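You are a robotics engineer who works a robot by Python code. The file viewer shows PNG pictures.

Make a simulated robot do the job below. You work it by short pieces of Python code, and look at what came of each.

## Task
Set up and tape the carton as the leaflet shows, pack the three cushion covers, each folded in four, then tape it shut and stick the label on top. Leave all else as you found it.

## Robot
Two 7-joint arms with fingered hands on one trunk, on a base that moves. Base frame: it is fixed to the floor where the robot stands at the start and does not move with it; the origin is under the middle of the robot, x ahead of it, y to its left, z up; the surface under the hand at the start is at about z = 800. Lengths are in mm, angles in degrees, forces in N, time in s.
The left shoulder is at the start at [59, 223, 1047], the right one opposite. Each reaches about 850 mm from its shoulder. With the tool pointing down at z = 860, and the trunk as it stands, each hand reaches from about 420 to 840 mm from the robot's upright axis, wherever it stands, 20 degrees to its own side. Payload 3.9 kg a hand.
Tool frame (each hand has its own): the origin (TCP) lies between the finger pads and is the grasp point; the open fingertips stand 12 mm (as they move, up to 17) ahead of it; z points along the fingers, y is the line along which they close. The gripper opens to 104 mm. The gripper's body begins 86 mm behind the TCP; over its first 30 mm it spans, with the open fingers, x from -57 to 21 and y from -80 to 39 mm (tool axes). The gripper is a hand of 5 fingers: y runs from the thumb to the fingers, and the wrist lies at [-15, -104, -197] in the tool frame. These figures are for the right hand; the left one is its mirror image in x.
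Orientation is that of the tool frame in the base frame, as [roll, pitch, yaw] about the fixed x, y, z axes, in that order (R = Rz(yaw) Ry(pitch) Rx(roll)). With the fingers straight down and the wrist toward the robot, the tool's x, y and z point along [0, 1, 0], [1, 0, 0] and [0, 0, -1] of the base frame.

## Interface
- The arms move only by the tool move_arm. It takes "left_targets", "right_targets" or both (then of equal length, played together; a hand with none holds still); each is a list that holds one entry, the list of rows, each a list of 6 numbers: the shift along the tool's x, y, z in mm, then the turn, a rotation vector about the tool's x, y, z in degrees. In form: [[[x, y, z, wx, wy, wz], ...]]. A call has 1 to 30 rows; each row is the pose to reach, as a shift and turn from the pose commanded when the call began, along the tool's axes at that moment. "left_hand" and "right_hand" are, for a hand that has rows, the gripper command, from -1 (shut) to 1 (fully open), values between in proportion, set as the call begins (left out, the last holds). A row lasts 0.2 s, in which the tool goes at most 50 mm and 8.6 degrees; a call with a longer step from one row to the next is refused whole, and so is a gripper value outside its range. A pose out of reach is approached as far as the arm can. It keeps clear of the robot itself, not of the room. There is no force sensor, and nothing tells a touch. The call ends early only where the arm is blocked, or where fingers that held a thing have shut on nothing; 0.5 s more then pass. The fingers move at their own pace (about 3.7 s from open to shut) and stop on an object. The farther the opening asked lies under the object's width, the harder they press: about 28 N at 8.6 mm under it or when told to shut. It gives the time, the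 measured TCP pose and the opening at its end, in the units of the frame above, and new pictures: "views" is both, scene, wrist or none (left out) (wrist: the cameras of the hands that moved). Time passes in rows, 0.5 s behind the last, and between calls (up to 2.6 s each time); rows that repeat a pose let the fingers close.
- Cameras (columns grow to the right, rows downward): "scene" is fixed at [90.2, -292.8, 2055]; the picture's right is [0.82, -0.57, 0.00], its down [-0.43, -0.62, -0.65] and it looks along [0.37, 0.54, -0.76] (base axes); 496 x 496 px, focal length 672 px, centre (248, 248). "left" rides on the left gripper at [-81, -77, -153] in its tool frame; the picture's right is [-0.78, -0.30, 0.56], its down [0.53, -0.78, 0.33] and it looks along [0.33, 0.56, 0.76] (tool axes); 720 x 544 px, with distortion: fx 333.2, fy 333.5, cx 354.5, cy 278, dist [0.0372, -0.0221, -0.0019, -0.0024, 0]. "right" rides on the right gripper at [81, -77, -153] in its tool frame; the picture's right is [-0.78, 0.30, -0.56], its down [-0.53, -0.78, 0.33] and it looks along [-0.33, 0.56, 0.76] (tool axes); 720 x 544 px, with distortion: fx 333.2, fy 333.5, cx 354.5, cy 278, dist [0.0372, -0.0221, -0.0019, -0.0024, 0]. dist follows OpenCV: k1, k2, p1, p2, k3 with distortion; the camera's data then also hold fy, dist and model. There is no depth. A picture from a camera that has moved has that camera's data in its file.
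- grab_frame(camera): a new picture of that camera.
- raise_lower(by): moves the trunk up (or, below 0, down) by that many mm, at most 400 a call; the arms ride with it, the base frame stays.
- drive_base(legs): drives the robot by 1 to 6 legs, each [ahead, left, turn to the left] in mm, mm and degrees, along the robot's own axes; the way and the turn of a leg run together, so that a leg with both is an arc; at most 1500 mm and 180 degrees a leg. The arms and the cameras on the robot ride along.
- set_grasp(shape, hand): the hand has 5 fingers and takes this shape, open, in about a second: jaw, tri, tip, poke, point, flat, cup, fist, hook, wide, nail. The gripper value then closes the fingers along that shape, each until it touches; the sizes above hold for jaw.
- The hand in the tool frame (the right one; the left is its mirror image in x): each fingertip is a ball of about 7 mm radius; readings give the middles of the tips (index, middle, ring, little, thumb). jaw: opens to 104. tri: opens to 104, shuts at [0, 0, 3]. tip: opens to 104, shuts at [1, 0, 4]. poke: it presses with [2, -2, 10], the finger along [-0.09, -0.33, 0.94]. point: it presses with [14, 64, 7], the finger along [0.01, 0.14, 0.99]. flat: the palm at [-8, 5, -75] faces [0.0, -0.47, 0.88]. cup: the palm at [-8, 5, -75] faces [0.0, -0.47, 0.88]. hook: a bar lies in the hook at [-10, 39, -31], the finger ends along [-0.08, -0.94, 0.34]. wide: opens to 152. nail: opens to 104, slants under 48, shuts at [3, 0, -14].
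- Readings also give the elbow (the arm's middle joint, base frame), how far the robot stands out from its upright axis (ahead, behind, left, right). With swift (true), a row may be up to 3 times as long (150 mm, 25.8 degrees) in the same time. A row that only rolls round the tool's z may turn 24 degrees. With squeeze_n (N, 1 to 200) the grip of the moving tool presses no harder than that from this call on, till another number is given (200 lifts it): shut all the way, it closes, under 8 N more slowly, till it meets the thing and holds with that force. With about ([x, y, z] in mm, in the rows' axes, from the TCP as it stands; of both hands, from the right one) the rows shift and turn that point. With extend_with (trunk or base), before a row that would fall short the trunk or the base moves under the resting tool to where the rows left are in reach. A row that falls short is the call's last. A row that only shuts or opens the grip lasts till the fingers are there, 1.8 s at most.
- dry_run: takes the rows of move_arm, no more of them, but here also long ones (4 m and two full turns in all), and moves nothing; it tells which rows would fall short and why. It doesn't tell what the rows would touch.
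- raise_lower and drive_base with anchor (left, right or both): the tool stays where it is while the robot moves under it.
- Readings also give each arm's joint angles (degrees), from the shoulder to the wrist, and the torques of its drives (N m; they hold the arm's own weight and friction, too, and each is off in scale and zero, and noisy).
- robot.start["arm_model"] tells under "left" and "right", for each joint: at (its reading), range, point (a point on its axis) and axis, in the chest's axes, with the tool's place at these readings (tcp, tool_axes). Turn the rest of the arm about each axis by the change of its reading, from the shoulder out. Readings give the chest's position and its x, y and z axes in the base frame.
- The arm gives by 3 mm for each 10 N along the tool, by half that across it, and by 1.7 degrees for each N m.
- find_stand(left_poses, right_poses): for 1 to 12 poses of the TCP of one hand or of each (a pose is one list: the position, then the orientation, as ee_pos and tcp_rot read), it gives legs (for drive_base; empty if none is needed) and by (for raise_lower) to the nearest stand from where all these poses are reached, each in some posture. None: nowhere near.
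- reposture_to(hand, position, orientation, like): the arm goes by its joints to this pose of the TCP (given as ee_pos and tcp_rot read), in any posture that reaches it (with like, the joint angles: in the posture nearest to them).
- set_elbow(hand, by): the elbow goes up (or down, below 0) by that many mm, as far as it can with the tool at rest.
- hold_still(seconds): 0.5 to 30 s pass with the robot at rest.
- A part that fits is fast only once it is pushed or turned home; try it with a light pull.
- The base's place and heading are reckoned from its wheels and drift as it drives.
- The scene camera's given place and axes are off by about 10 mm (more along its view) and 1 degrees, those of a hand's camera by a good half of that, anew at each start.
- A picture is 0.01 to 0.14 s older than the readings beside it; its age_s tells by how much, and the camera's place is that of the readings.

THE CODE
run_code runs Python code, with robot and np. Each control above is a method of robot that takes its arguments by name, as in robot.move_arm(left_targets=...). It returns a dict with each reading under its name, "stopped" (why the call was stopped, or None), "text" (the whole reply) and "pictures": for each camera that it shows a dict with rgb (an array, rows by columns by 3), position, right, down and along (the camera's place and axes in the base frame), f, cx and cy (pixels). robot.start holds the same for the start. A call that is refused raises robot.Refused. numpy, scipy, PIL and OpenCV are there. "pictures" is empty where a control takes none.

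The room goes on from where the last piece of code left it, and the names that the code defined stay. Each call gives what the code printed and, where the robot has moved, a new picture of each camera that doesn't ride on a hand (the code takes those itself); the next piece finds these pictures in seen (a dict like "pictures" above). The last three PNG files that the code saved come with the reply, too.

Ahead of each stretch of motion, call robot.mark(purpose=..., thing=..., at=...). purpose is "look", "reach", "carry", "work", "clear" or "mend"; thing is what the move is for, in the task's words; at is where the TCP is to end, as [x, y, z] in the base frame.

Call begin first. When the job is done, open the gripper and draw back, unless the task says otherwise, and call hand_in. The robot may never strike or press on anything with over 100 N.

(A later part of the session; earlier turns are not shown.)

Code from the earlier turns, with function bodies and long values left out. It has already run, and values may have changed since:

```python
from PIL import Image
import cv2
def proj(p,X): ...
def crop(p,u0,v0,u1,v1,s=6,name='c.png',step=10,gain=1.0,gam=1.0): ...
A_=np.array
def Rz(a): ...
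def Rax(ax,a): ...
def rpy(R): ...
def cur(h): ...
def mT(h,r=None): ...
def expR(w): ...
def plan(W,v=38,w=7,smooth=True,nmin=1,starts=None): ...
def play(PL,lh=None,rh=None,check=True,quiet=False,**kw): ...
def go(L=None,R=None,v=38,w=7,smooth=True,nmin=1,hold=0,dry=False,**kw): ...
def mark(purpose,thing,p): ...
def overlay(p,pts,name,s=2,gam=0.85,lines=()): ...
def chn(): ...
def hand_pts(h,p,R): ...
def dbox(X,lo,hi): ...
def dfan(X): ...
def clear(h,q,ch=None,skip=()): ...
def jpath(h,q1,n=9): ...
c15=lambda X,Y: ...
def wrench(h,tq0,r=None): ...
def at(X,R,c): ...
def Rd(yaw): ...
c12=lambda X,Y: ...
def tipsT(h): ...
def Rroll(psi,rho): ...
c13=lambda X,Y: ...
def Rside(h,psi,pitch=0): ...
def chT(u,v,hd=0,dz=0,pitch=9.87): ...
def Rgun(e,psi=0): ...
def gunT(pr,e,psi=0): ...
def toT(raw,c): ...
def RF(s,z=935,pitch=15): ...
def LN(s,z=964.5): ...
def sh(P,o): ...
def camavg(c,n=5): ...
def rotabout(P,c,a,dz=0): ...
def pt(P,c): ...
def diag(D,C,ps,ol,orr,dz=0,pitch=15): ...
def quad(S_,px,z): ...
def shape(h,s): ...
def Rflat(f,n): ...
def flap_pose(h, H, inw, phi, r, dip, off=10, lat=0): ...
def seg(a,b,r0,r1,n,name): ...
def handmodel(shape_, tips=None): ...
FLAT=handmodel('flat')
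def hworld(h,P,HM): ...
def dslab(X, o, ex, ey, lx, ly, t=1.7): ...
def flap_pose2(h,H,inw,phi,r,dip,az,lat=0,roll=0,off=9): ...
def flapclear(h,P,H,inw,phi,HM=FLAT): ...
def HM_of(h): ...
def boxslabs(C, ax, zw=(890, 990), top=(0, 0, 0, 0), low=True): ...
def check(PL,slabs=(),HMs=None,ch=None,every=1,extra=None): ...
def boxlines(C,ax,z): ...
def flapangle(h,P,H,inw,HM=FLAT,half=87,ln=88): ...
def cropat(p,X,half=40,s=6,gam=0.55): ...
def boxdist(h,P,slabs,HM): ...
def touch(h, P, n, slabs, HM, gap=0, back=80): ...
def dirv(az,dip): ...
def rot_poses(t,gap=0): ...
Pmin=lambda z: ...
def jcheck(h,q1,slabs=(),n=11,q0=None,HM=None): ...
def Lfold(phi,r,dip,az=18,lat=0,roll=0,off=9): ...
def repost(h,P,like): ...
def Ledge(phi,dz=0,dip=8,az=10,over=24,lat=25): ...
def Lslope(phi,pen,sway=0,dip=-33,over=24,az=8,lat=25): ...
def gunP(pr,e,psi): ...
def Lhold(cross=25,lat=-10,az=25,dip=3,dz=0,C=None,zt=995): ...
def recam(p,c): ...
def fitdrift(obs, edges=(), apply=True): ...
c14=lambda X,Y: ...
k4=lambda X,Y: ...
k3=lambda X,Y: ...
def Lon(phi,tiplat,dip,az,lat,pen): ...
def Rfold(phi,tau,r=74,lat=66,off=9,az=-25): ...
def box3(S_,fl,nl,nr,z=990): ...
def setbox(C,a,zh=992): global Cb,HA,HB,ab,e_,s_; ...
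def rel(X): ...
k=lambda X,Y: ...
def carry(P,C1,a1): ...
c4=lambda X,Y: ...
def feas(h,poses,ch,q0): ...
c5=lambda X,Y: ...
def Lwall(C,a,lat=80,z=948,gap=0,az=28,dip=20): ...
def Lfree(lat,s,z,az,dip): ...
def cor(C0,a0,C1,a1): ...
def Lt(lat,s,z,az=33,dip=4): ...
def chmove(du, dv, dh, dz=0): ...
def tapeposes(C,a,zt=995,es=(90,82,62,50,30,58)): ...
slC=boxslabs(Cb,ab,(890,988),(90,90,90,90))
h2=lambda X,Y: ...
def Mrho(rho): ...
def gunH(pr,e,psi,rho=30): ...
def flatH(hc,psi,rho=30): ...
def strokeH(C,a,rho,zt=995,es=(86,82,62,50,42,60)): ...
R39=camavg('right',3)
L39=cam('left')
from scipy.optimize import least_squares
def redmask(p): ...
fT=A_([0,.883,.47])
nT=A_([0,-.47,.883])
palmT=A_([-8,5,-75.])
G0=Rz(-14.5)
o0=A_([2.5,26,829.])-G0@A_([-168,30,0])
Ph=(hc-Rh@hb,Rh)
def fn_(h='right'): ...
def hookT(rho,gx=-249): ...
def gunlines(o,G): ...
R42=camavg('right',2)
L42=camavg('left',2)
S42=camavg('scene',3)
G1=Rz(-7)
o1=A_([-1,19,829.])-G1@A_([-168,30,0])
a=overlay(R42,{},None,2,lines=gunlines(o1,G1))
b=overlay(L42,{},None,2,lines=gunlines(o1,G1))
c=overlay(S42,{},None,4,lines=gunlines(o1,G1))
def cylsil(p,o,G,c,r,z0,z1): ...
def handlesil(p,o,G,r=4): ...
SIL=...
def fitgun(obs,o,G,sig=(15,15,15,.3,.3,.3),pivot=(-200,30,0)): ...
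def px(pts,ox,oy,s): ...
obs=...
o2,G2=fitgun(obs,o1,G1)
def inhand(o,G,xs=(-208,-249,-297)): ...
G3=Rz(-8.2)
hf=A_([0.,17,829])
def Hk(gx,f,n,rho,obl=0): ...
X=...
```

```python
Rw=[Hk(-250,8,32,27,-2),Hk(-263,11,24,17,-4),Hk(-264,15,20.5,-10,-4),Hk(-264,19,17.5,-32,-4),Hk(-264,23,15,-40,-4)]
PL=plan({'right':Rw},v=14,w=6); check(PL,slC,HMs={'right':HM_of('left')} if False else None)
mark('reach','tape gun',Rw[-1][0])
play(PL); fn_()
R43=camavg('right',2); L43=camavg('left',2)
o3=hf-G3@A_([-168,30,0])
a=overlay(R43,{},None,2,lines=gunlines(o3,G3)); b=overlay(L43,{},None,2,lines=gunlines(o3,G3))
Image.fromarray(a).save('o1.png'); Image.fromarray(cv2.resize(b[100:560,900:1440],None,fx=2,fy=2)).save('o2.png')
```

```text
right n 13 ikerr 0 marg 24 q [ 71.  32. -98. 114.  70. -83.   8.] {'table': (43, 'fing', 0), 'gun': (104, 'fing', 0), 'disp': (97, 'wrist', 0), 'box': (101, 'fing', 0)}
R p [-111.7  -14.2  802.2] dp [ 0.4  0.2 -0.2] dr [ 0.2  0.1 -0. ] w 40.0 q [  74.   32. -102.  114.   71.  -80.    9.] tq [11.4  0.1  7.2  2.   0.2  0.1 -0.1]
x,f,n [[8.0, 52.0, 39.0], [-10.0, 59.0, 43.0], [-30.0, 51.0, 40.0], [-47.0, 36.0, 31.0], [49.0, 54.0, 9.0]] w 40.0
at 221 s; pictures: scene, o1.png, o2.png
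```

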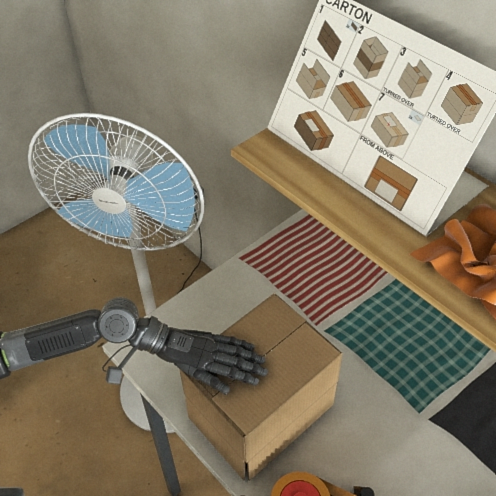

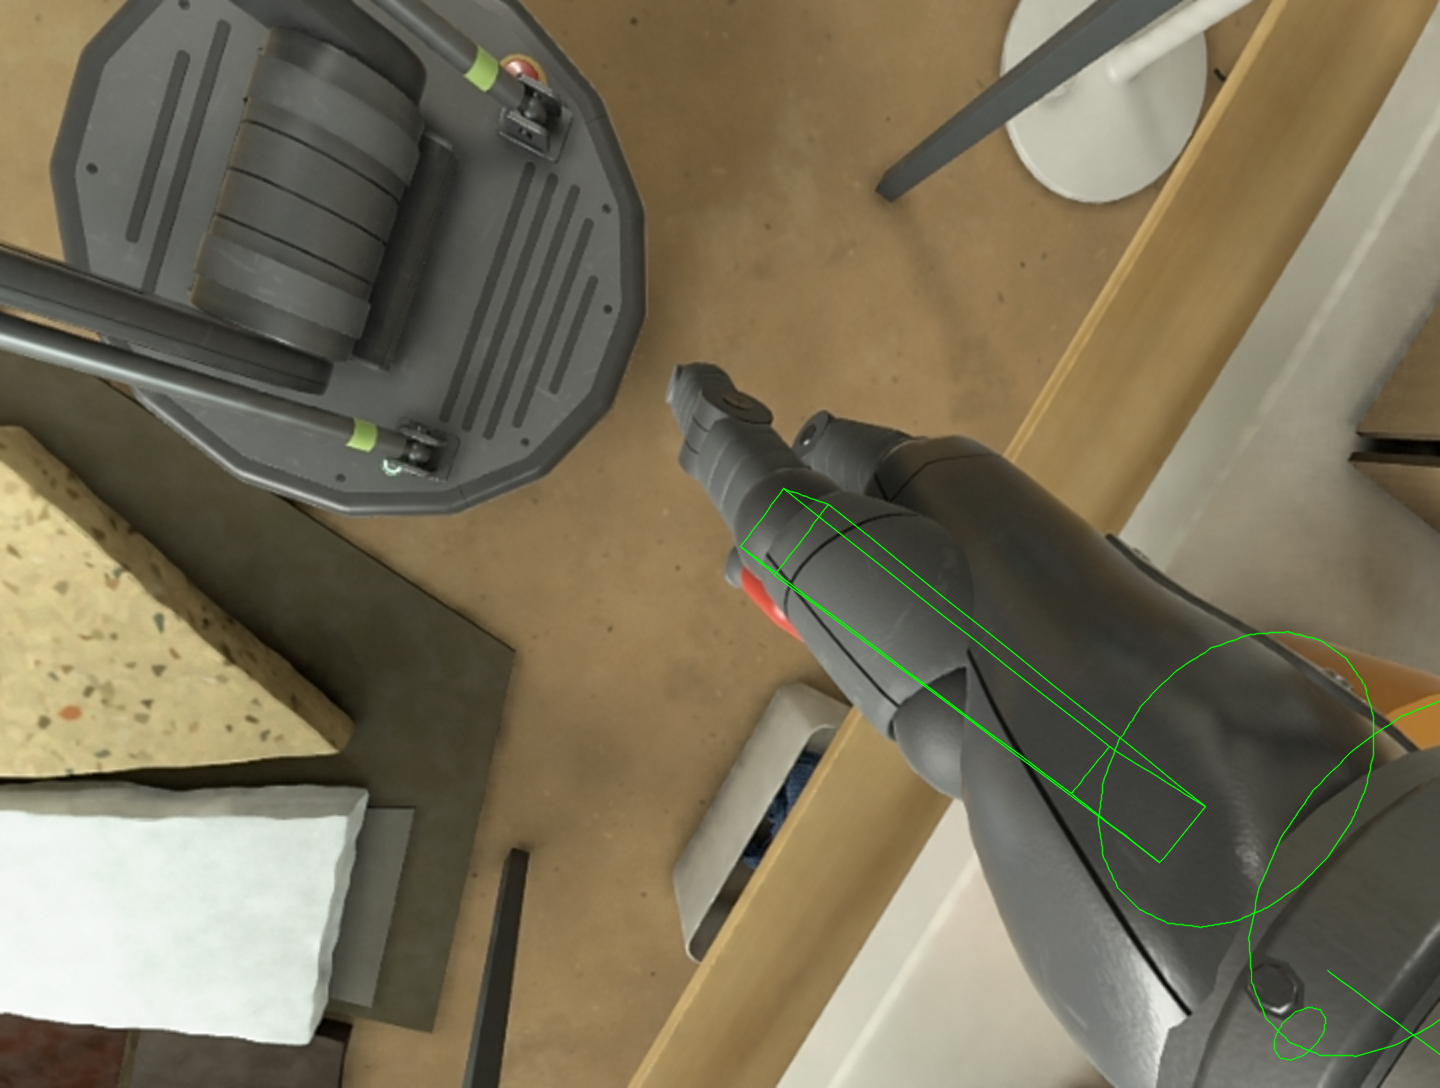

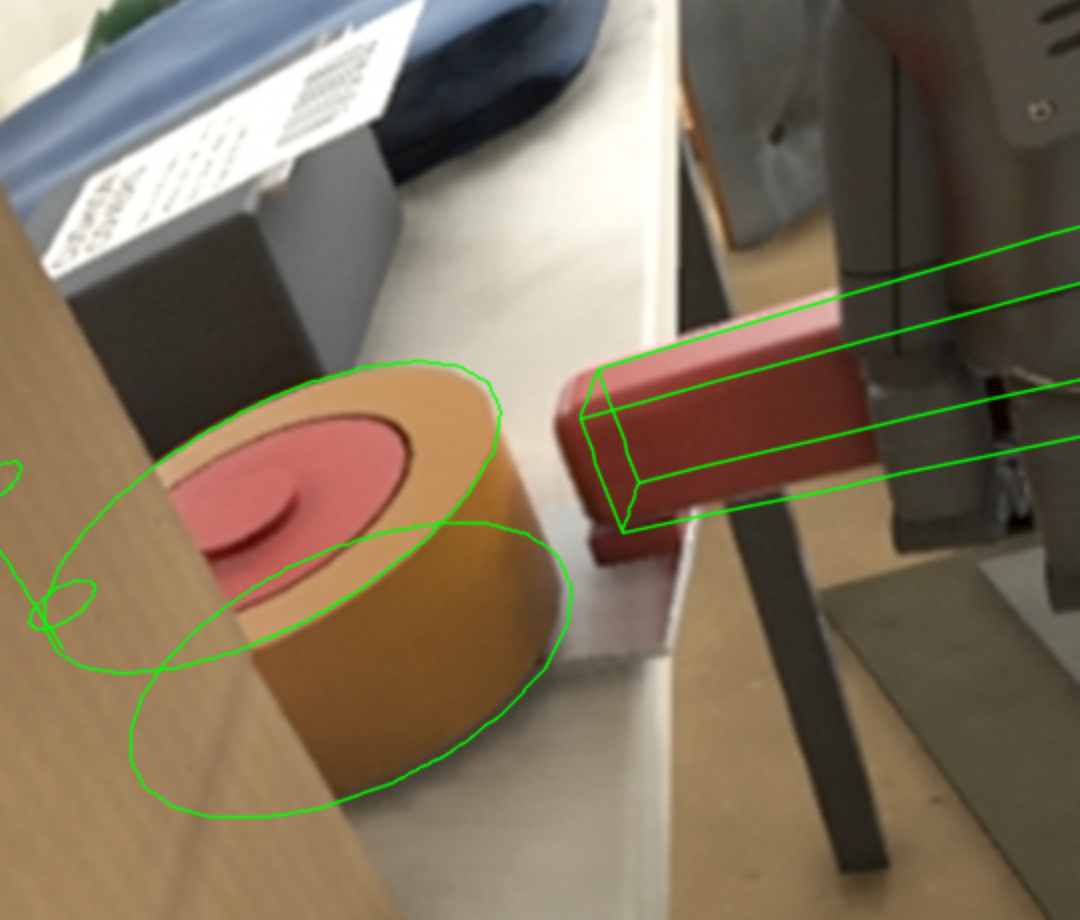

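```python
crop(R43,330,240,450,360,7,'o1.png')
obs=[(R43,'handle',px([(741,578),(760,607),(795,636)],0,0,2)),
     (L43,'handle',px([(590,368),(820,294),(557,415),(572,480),(600,520),(850,470),(720,497)],450,50,4)),
     (L43,'roll',px([(420,362),(300,385),(200,436),(490,385),(530,495),(560,610),(480,718),(370,780)],450,50,4))]
o4,G4=fitgun(obs,o3,G3,sig=(15,15,1,.01,.01,.3)); print(o4.round(1),rpy(G4)); inhand(o4,G4,(-225,-264,-297))
print([(o4+G4@A_([x,30,0])).round() for x in(-168,-264,-297)])
print(proj(R43,tipsT('right')).round())
```

```text
res [-0.6  0.3 -0.2 -0.7 -1.  -3.7 -5.  -2.4 -1.2 -0.5 -1.8 -0.7  0.5 -4.1 -2.7 -2.5 -1.2 -0.2]
[168.  -30.3 831.7] [ 0.04 -0.69 -5.18]
handle x,f,n [[-52.1, 18.1, 19.5], [-13.3, 20.5, 21.6], [19.6, 22.6, 23.4]]
rho -39.9
[array([  3.,  15., 830.]), array([-92.,  23., 829.]), array([-125.,   26.,  828.])]
[[378. 284.]
 [396. 298.]
 [424. 320.]
 [461. 342.]
 [355. 198.]]
at 221 s; pictures: o1.png
```

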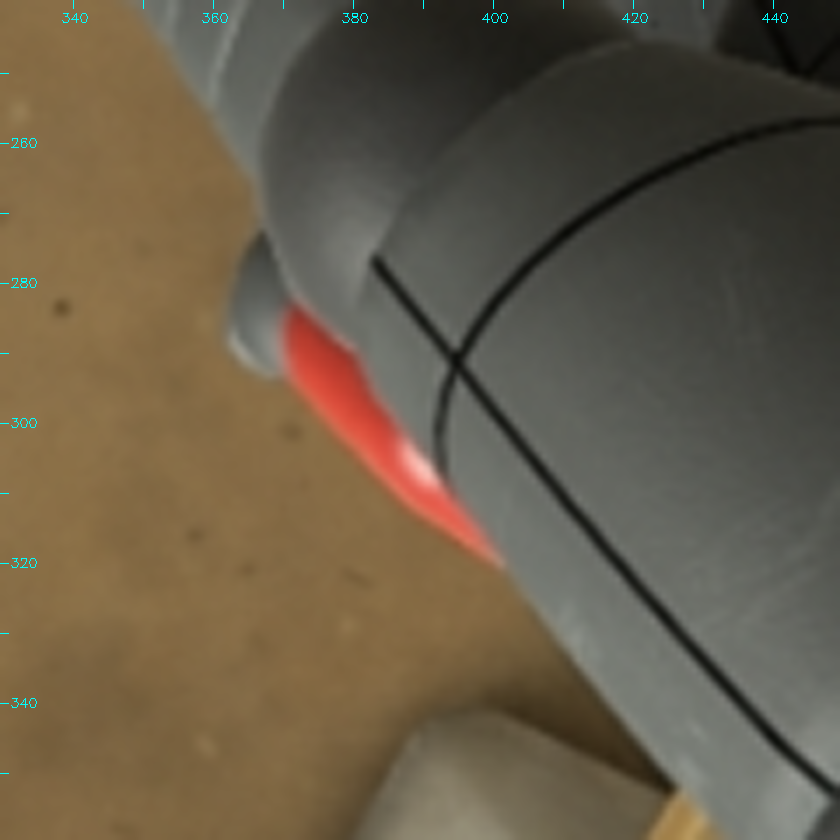

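```python
G3=Rz(-5.2); hf=A_([3.,15,829])
Rw=[Hk(-262,24,19.5,-49,-4),Hk(-262,28,18,-55,-4)]
check(plan({'right':Rw}))
mark('reach','tape gun',Rw[-1][0])
go(R=Rw,v=12,w=6); fn_()
go(R=Rw[-1],rh=-1,squeeze_n=200); fn_()
R44=camavg('right',2); L44=camavg('left',2)
o3=hf-G3@A_([-168,30,0])
a=overlay(R44,{},None,2,lines=gunlines(o3,G3)); b=overlay(L44,{},None,2,lines=gunlines(o3,G3))
Image.fromarray(a[300:1088,500:]).save('o1.png'); Image.fromarray(cv2.resize(b[100:560,900:1440],None,fx=2,fy=2)).save('o2.png')
```

```text
right n 3 ikerr 0 marg 23 q [  78.   23. -105.  107.   78.  -92.    9.] {'table': (46, 'fing', 1), 'gun': (114, 'fing', 1)}
R p [-104.9  -24.6  820.8] dp [0.4 0.7 0. ] dr [-0.2  0.1  0.2] w 40.0 q [  77.   23. -104.  107.   78.  -93.    8.] tq [12.2 -0.4  7.3  1.9  0.1 -0.2 -0. ]
x,f,n [[8.0, 52.0, 39.0], [-10.0, 59.0, 43.0], [-30.0, 51.0, 40.0], [-47.0, 36.0, 30.0], [49.0, 54.0, 9.0]] w 40.0
R p [-104.9  -24.8  820.4] dp [ 0.3  0.5 -0.4] dr [-0.1  0.4 -0.1] w 19.2 q [  77.   23. -104.  107.   78.  -93.    8.] tq [12.3  0.2  7.2  1.6  0.  -0.1 -0.1]
x,f,n [[8.0, 24.0, 36.0], [-10.0, 14.0, 30.0], [-28.0, 19.0, 33.0], [-45.0, 28.0, 31.0], [51.0, 52.0, 8.0]] w 19.2
at 224 s; pictures: scene, o1.png, o2.png
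```

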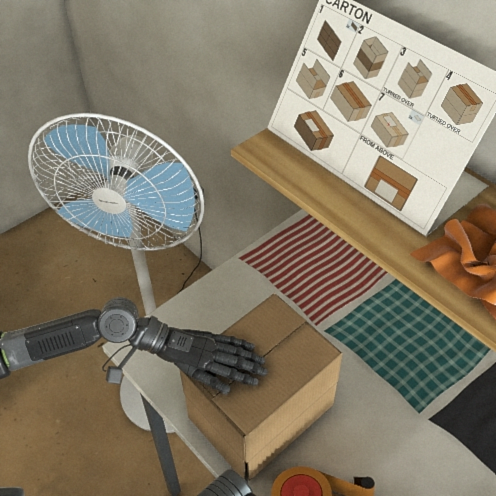

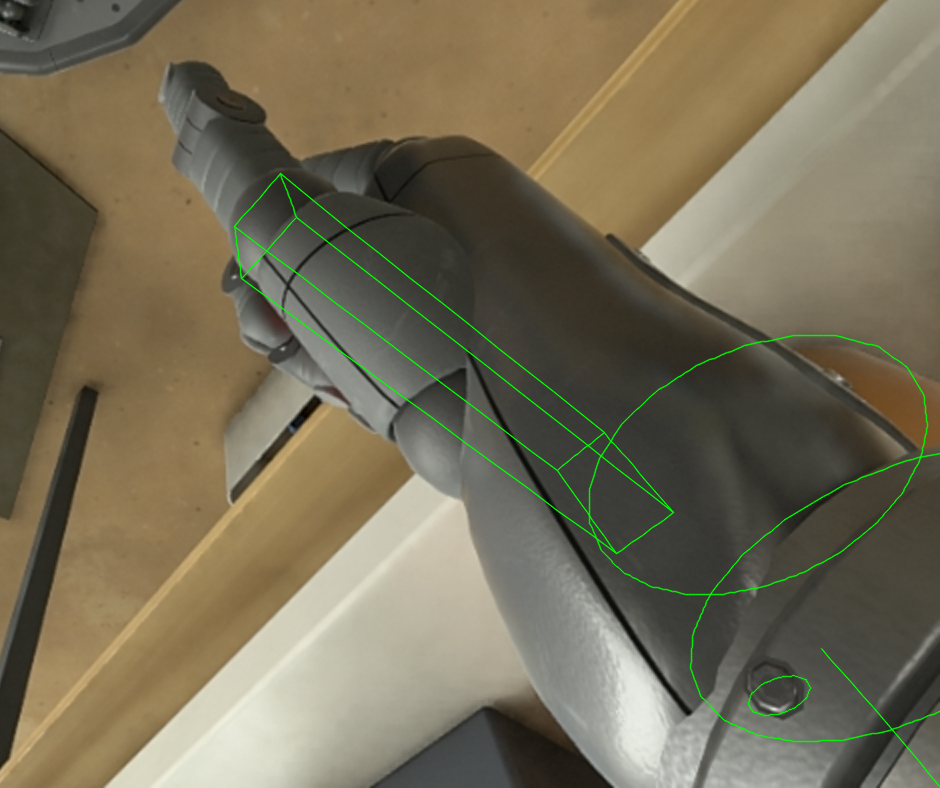

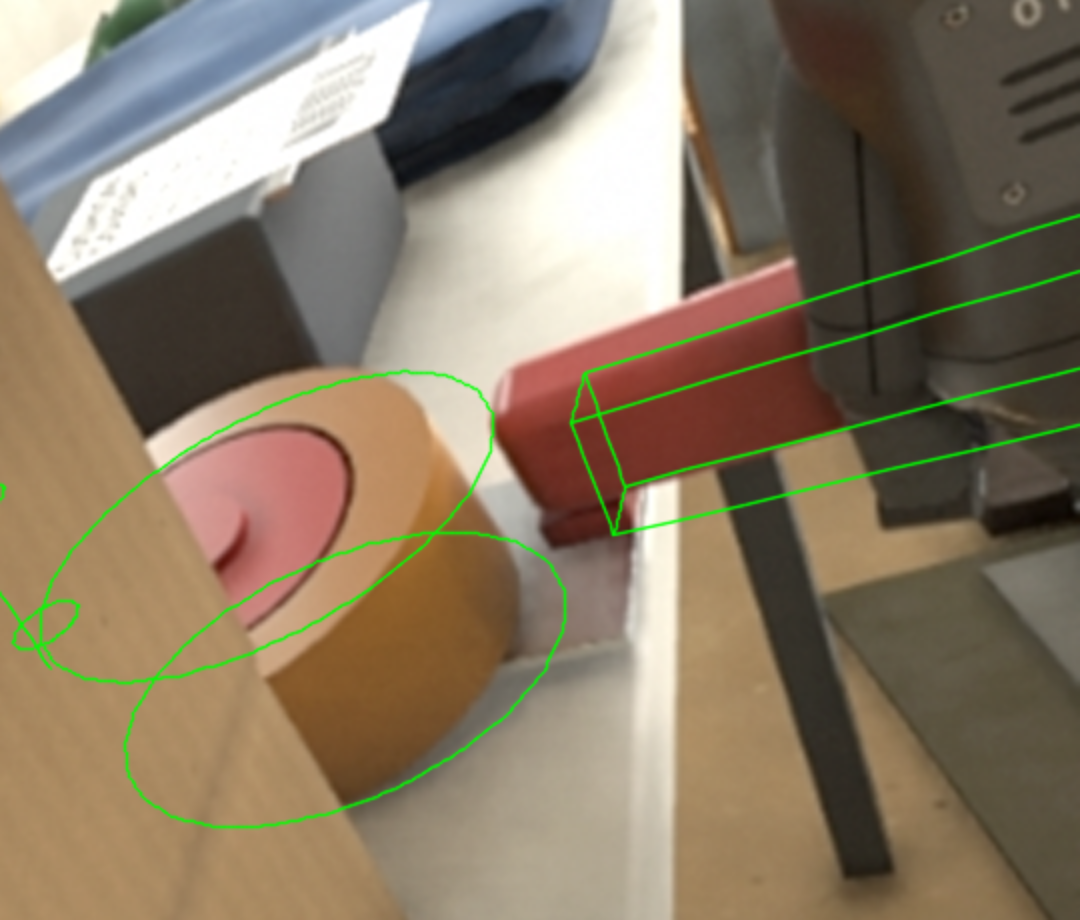

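```python
S44=camavg('scene',4)
crop(S44,250,440,400,496,8,'o3.png'); crop(L44,490,90,700,280,6,'o2.png')
```

```text
at 224 s; pictures: o3.png, o2.png
```

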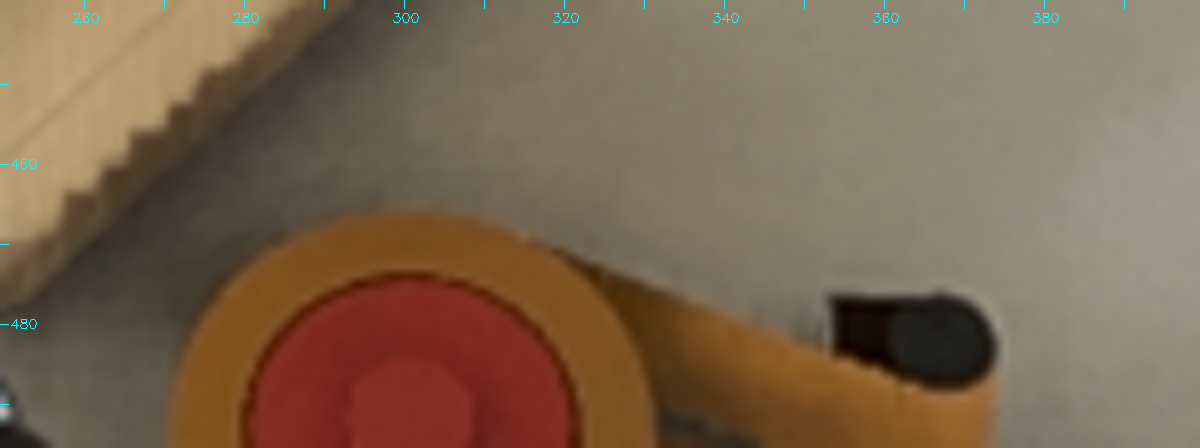

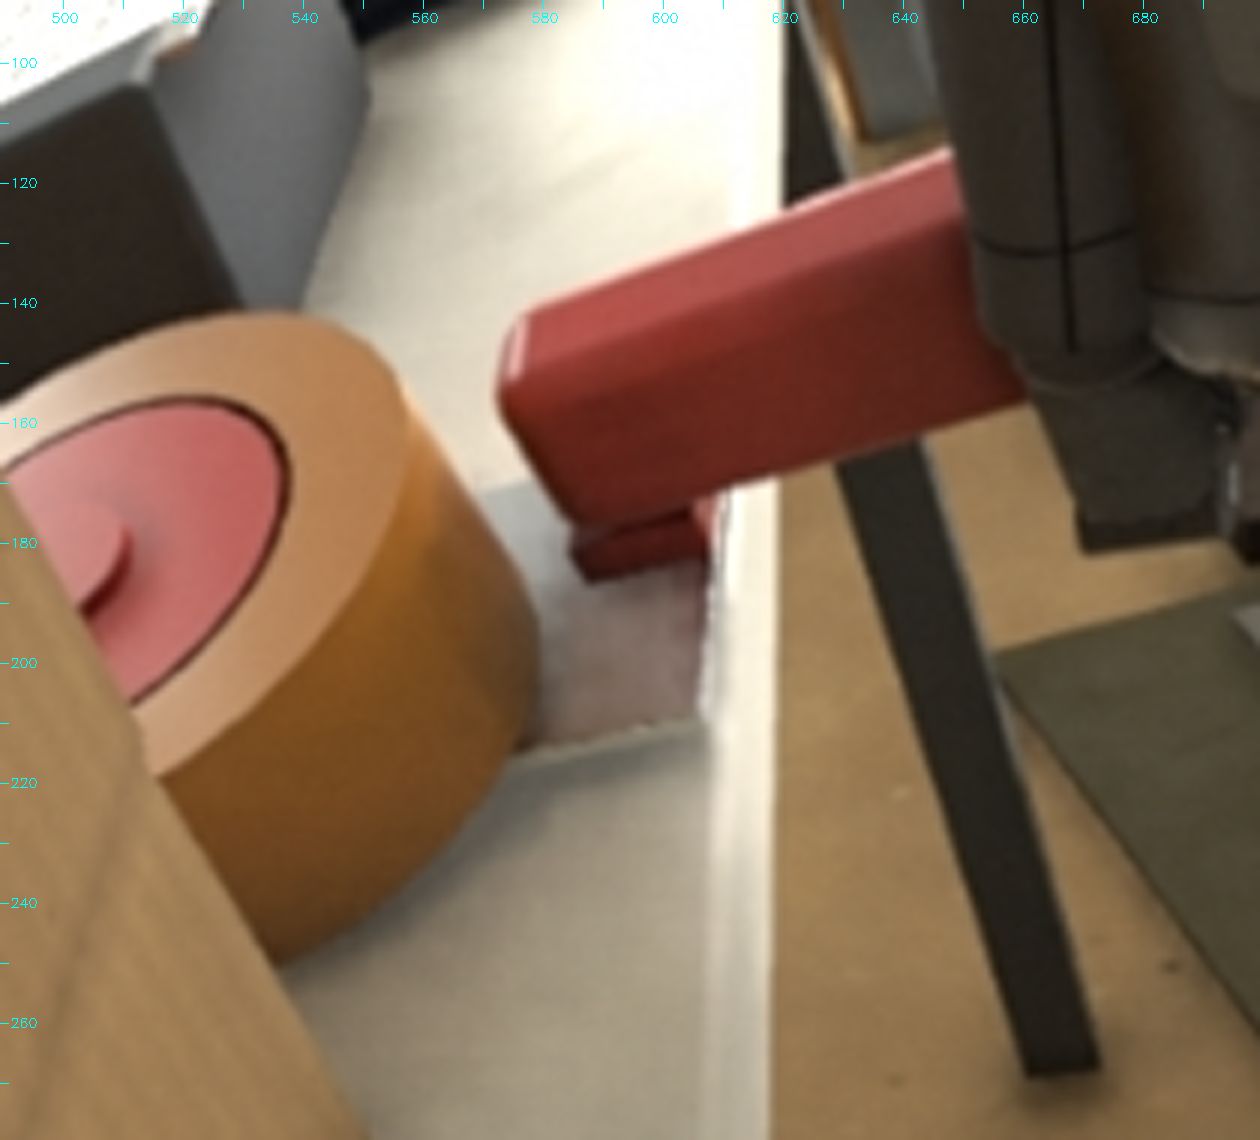

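```python
obs=[(L44,'handle',px([(540,307),(700,243),(940,148),(505,340),(497,395),(540,475),(600,528),(750,484),(1020,403)],490,90,6)),
     (L44,'roll',px([(260,311),(120,335),(10,385),(370,345),(460,465),(538,630),(500,770),(400,885),(290,958)],490,90,6)),
     (S44,'roll',px([(410,210),(230,285),(172,400),(530,240)],250,440,8)),(S44,(-105,57,28),px([(411,415)],250,440,8)[0]),(S44,(0,0,26),px([(943,342)],250,440,8)[0])]
o5,G5=fitgun(obs,o3,G3); print(o5.round(1),rpy(G5)); inhand(o5,G5,(-235,-272,-297))
b=overlay(L44,{},None,2,lines=gunlines(o5,G5)); Image.fromarray(cv2.resize(b[100:560,900:1440],None,fx=2,fy=2)).save('o2.png')
```

```text
res [ 0.1 -0.6 -1.6 -2.4 -2.  -3.8 -3.1 -1.4 -0.3 -0.1 -0.  -1.4 -4.3 -2.7 -1.4 -1.9 -0.8  0.2 -0.2  0.2 -0.3  0.1 -0.2 -2.  -0.1  1.3]
[171.5 -33.3 838.3] [-14.57   4.84 -10.15]
handle x,f,n [[-42.6, 5.3, -0.5], [-5.8, 5.4, -3.9], [19.1, 5.5, -6.2]]
rho -41.0
at 224 s; pictures: o2.png
```

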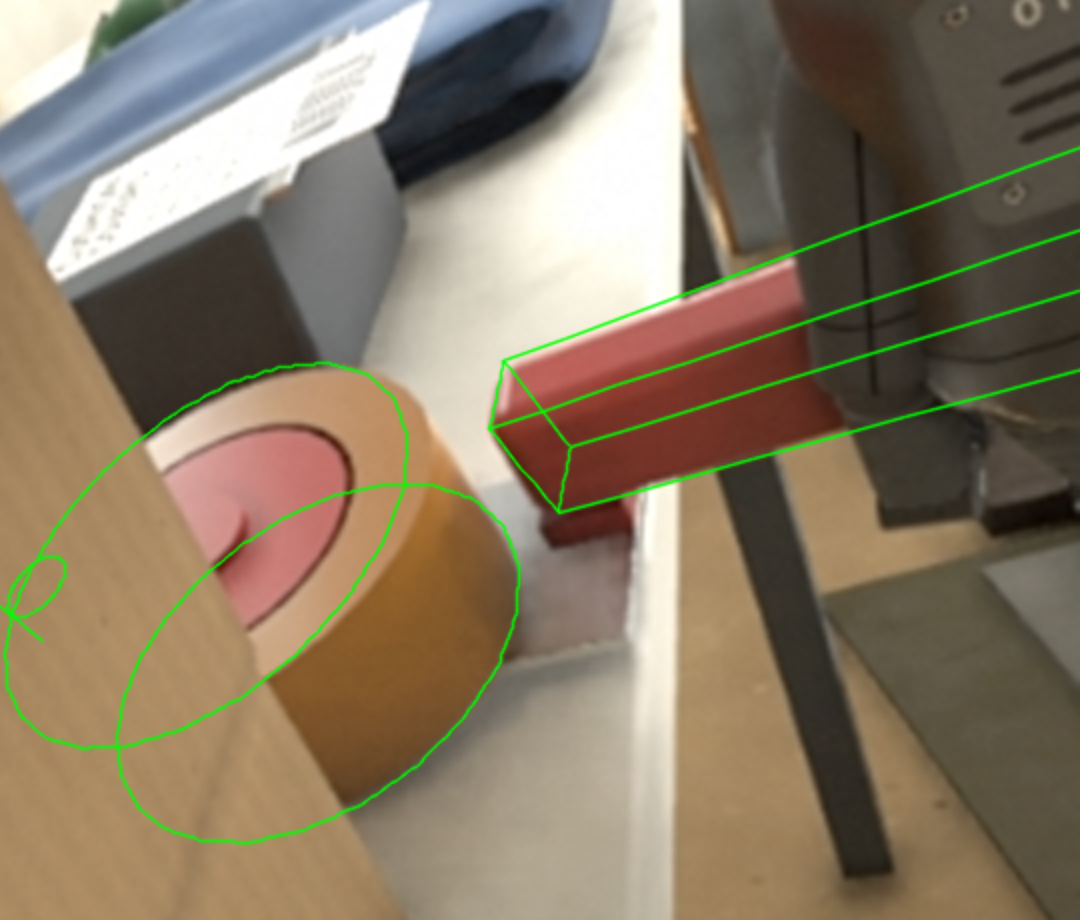

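```python
PH0=cur('right'); PHm=mT('right')
P=sh(PH0,A_([12,0,55.]))
mark('carry','tape gun',P[0])
go(R=P,v=14); fn_()
R45=camavg('right',2); L45=camavg('left',2); S45=camavg('scene',4)
def move_with(o,G,Pa,Pb): Rr=Pb[1]@Pa[1].T; return Pb[0]+Rr@(o-Pa[0]),Rr@G
o6,G6=move_with(o5,G5,PHm,mT('right'))
b=overlay(L45,{},None,2,lines=gunlines(o6,G6)); Image.fromarray(cv2.resize(b[0:500,800:1440],None,fx=2,fy=2)).save('o2.png')
c=overlay(S45,{},None,8,lines=gunlines(o6,G6)); Image.fromarray(c[440*8:,250*8:400*8]).save('o3.png')
```

```text
R p [-94.  -24.3 875.2] dp [-0.7  1.  -0.6] dr [-0.3  0.4  0.1] w 13.5 q [  83.   24. -101.  110.   84.  -97.    8.] tq [13.  -0.7  8.1  0.9 -0.2 -0.4  0. ]
x,f,n [[7.0, 12.0, 31.0], [-10.0, 7.0, 28.0], [-27.0, 11.0, 29.0], [-45.0, 28.0, 31.0], [51.0, 52.0, 8.0]] w 13.5
at 226 s; pictures: scene, o2.png, o3.png
```

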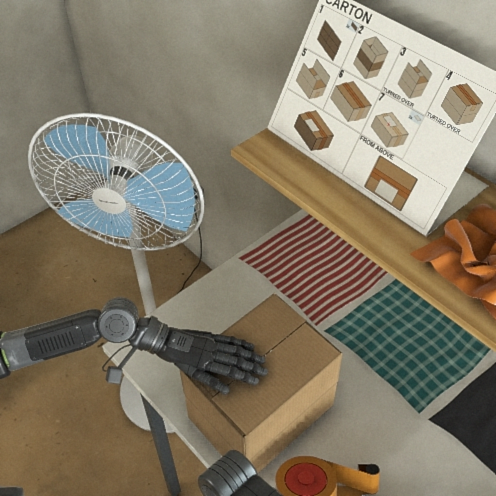

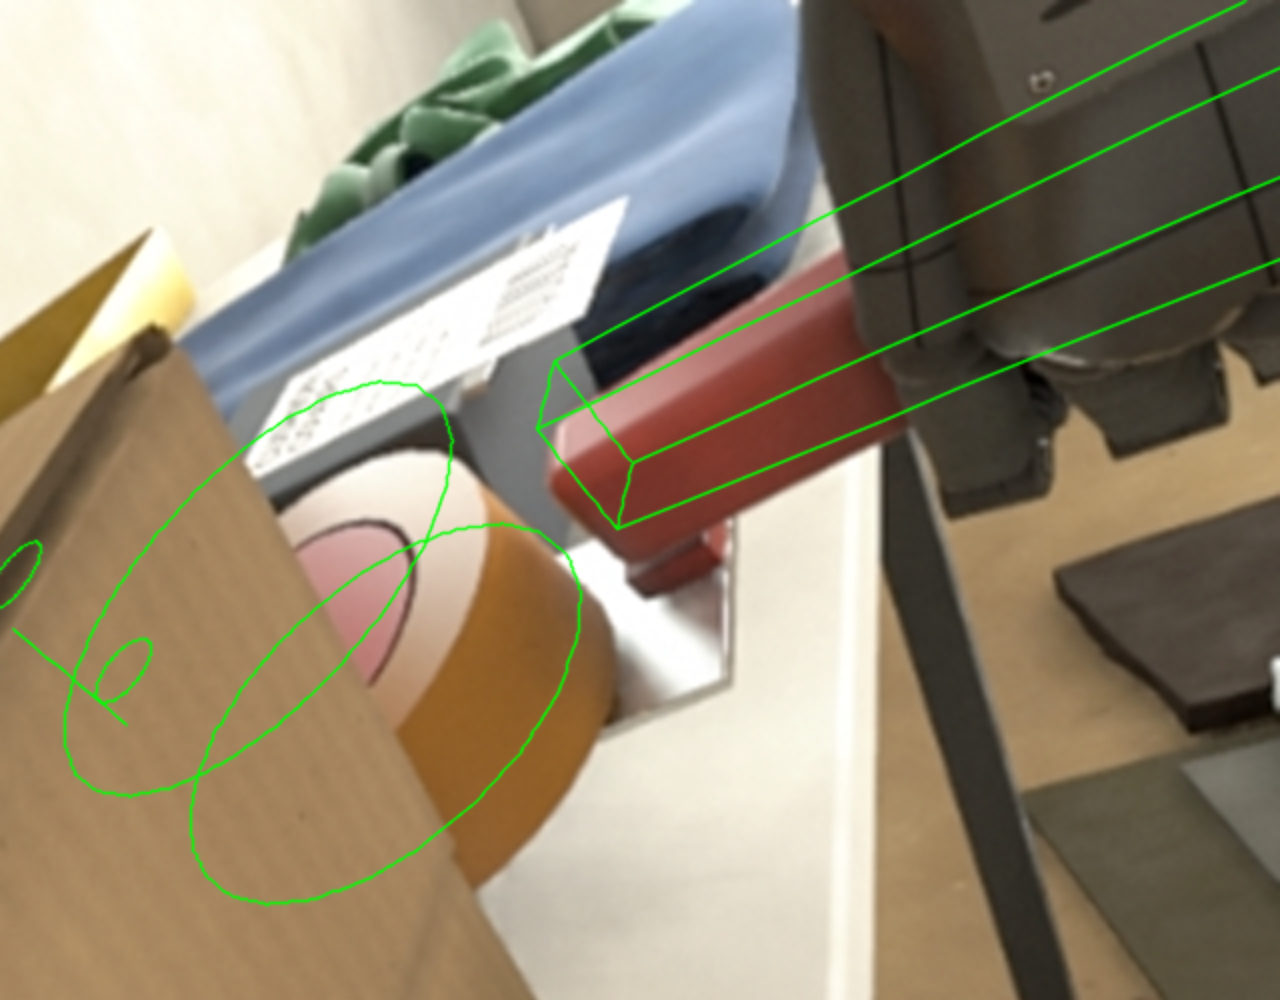

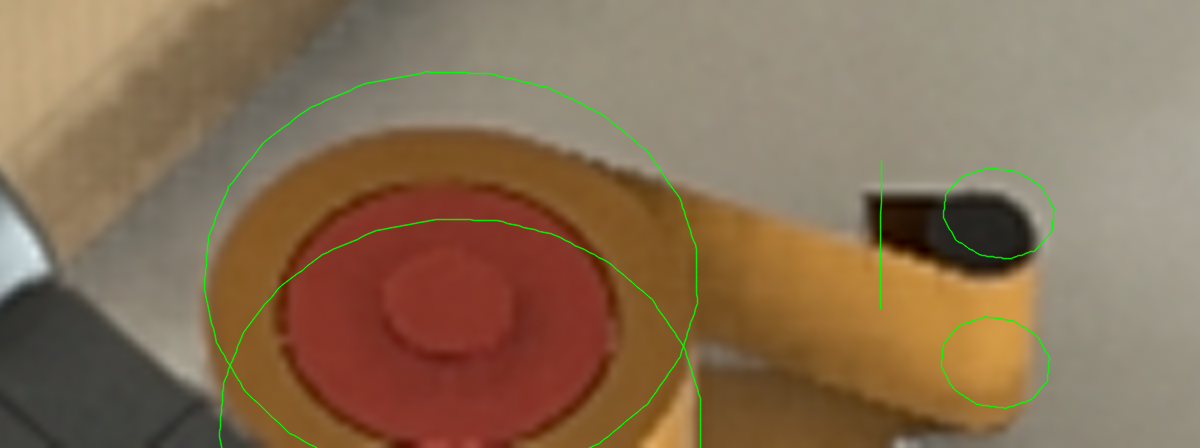

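```python
# model sizes from the resting pictures
R39z=crop(R39,140,300,540,544,3,'o1.png')
crop(L45,450,60,680,260,6,'o2.png'); crop(S45,260,440,400,496,9,'o3.png')
```

```text
at 226 s; pictures: o1.png, o2.png, o3.png
```

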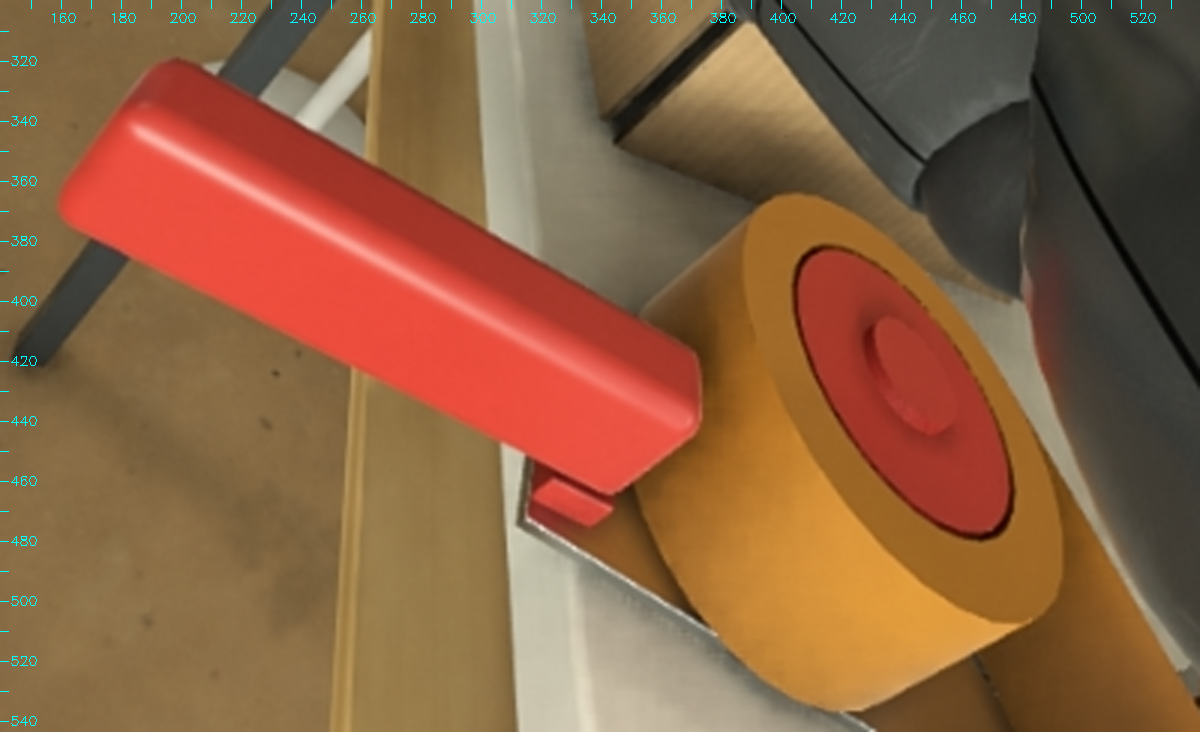

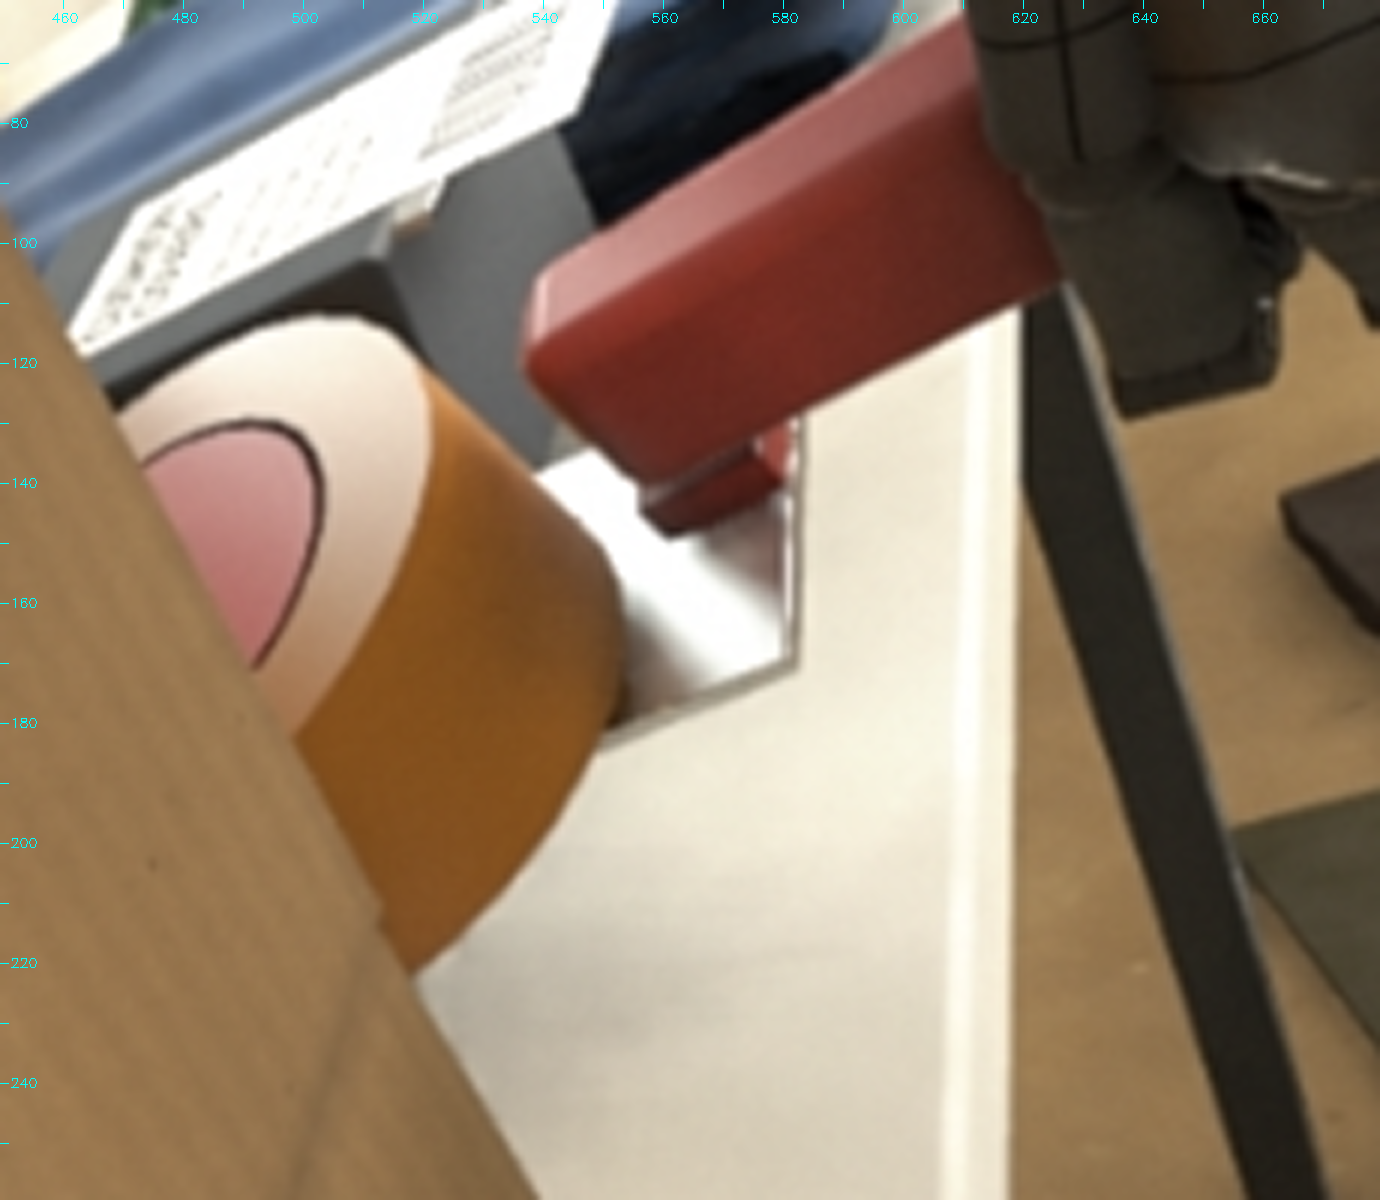

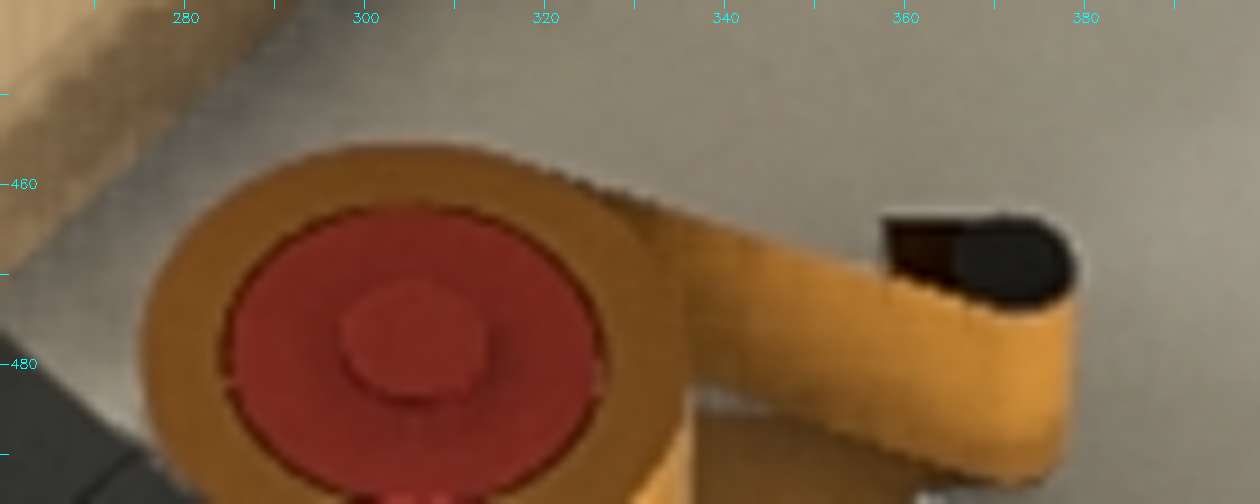

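```python
GM=dict(R=53.,Rh=36.5,zr0=-24.,zr1=24.,x0=-168.,x1=-297.,yc=30.,hw=9.5,hh=17.,r=4.,zk=28.,ze=26.)
def hsil(p,o,G):
    g=GM; r=g['r']
    P=A_([[x,y,z] for x in(g['x0']-r,g['x1']+r) for y in(g['yc']-g['hw']+r,g['yc']+g['hw']-r) for z in(-g['hh']+r,g['hh']-r)],float)@G.T+o
    P=np.vstack([np.linspace(P[i],P[i+4],6) for i in range(4)])
    D=P-p['position']; D/=np.linalg.norm(D,axis=1)[:,None]; a=np.cross(D,p['right']); a/=np.linalg.norm(a,axis=1)[:,None]; b=np.cross(D,a)
    X=np.vstack([P+r*(np.cos(t)*a+np.sin(t)*b) for t in np.linspace(0,6.28,16)])
    return cv2.convexHull(proj(p,X).astype(np.float32))
SIL={'handle':hsil,'roll':lambda p,o,G:cylsil(p,o,G,(-105,57),GM['R'],GM['zr0'],GM['zr1']),'top':lambda p,o,G:cylsil(p,o,G,(-105,57),GM['R'],GM['zr1'],GM['zr1']),
     'bot':lambda p,o,G:cylsil(p,o,G,(-105,57),GM['R'],GM['zr0'],GM['zr0']),
     'hub':lambda p,o,G:cylsil(p,o,G,(-105,57),GM['Rh'],GM['zr1'],GM['zr1']),'roller':lambda p,o,G:cylsil(p,o,G,(0,0),12.3,-25,26)}
def resid(obs,o,G):
    r=[]
    for p,kind,pts in obs:
        if isinstance(kind,str):
            hl=SIL[kind](p,o,G); r.append([cv2.pointPolygonTest(hl,(float(u),float(v)),True) for u,v in pts])
        else: r.append(proj(p,o+G@A_(kind,float))[0]-A_(pts))
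    return np.concatenate(r)
obsA=[(R39,'handle',px([(178,59),(260,100),(480,228),(690,352),(701,400),(697,432),(615,492),(450,417),(250,320),(70,222),(60,200),(100,135),(140,80)],140,300,3)),
 (R39,'roll',px([(650,308),(740,228),(800,194),(900,250),(1000,372),(1062,530),(1035,618),(940,668),(850,711),(760,675),(690,600),(640,495)],140,300,3)),
 (R39,'top',px([(744,260),(770,360),(830,480),(920,585),(1000,623)],140,300,3)),
 (R39,'hub',px([(830,246),(795,290),(830,410),(900,500),(975,539),(1013,485),(985,390),(910,295)],140,300,3)),
 (L39,'handle',px([(583,292),(800,238),(1070,173),(562,340),(575,400),(600,445),(800,420),(1070,378)],450,80,4)),
 (L39,'roll',px([(410,258),(300,275),(190,333),(485,290),(530,420),(557,500),(520,580),(440,635),(355,678)],450,80,4)),
 (L39,'hub',px([(360,305),(410,350),(370,420),(270,482),(250,335)],450,80,4))]
obsB=[(L45,'handle',px([(560,258),(750,143),(950,25),(533,290),(523,360),(580,430),(645,483),(830,397),(1050,290)],450,60,6)),
 (L45,'roll',px([(325,313),(220,345),(130,405),(400,343),(500,440),(600,540),(627,650),(595,760),(510,880),(425,965)],450,60,6)),
 (L45,'top',px([(432,430),(400,560),(320,700)],450,60,6)),(L45,'hub',px([(260,421),(323,490),(300,590),(258,665),(170,452)],450,60,6)),
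 (S45,'top',px([(410,143),(250,180),(140,340),(180,480),(685,320),(620,200)],260,440,9)),(S45,'hub',px([(410,205),(225,350),(605,350),(300,472),(540,470)],260,440,9)),
 (S45,(0,0,26),px([(1013,260)],260,440,9)[0])]
keys=['R','Rh','zr0','zr1','x0','x1','yc','hw','hh']; g0=A_([GM[k_] for k_ in keys]); pv=A_([-200,30,0.])
oA=o0.copy(); GA=G0.copy(); oB=o6.copy(); GB=G6.copy()
def un2(o,G,x): Gn=expR(x[3:]/200)@G; return o+G@pv+x[:3]-Gn@pv,Gn
def f(x):
    for k_,v_ in zip(keys,g0+x[12:]): GM[k_]=v_
    return np.r_[resid(obsA,*un2(oA,GA,x[:6])),resid(obsB,*un2(oB,GB,x[6:12])),x[:6]/[10,10,1.5,1,1,20],x[6:12]/50,x[12:]/3,(x[14]+x[15])/.5]
x=np.zeros(21)
for it in range(12):
    r0=f(x); J=np.stack([(f(x+dx)-f(x-dx))/.6 for dx in np.eye(21)*.3],1); x-=np.linalg.lstsq(J,r0,rcond=None)[0]
r0=f(x); print({k_:round(v_,1) for k_,v_ in GM.items()}); print(r0.round(1))
oA,GA=un2(oA,GA,x[:6]); oB,GB=un2(oB,GB,x[6:12]); print(oA.round(1),rpy(GA),oB.round(1),rpy(GB)); inhand(oB,GB,(-235,-272,-297))
```

```text
{'R': np.float64(53.5), 'Rh': np.float64(37.1), 'zr0': np.float64(-23.9), 'zr1': np.float64(24.1), 'x0': np.float64(-163.9), 'x1': np.float64(-296.1), 'yc': np.float64(30.2), 'hw': np.float64(10.4), 'hh': np.float64(15.9), 'r': 4.0, 'zk': 28.0, 'ze': 26.0}
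[ 0.1 -1.   0.1  1.3  1.4  1.3  0.7 -1.  -1.7  1.   0.9 -0.4 -0.6 -0.5 -1.  -1.4  0.3  0.5  0.5  0.5  1.   0.  -0.5 -1.  -0.3 -1.1  1.1  0.  -1.4 -0.2 -1.3
 -0.8 -1.3 -1.1  0.1  0.7 -0.3  0.8 -0.7  0.4 -0.8  0.1 -1.6 -1.1 -0.4  1.2 -0.9 -2.2 -1.   0.8  2.9  1.5 -0.2  1.8  1.5 -1.   0.7  0.5  2.1 -0.2 -0.4 -0.1
  0.5 -0.2 -0.6  0.1  0.3  0.3  0.  -0.7 -0.3 -0.  -0.1  0.2  0.5 -0.5 -0.7  0.3  0.  -0.6 -0.2 -0.1  0.5 -0.   0.1  0.2  1.1  0.  -0.4 -0.1 -0.7 -0.1 -1.6
 -0.1  0.1 -0.1  0.3  0.2 -0.4 -0.6 -0.3  0.   0.3  1.3 -0.4  0.1  0.  -0.2 -0.2 -0.1  0.3  0.3  0.2  0.2  0.   0.   1.4  0.3  0.1  0.3 -0.4  0.3]
[155.5 -43.9 829.3] [  0.39  -0.03 -14.19] [186.  -25.9 867.3] [-16.54   9.5   -6.03]
handle x,f,n [[-44.9, 11.6, 10.5], [-8.1, 8.4, 9.2], [16.8, 6.2, 8.3]]
rho -38.9
at 226 s; pictures: none, as the robot has not moved
```

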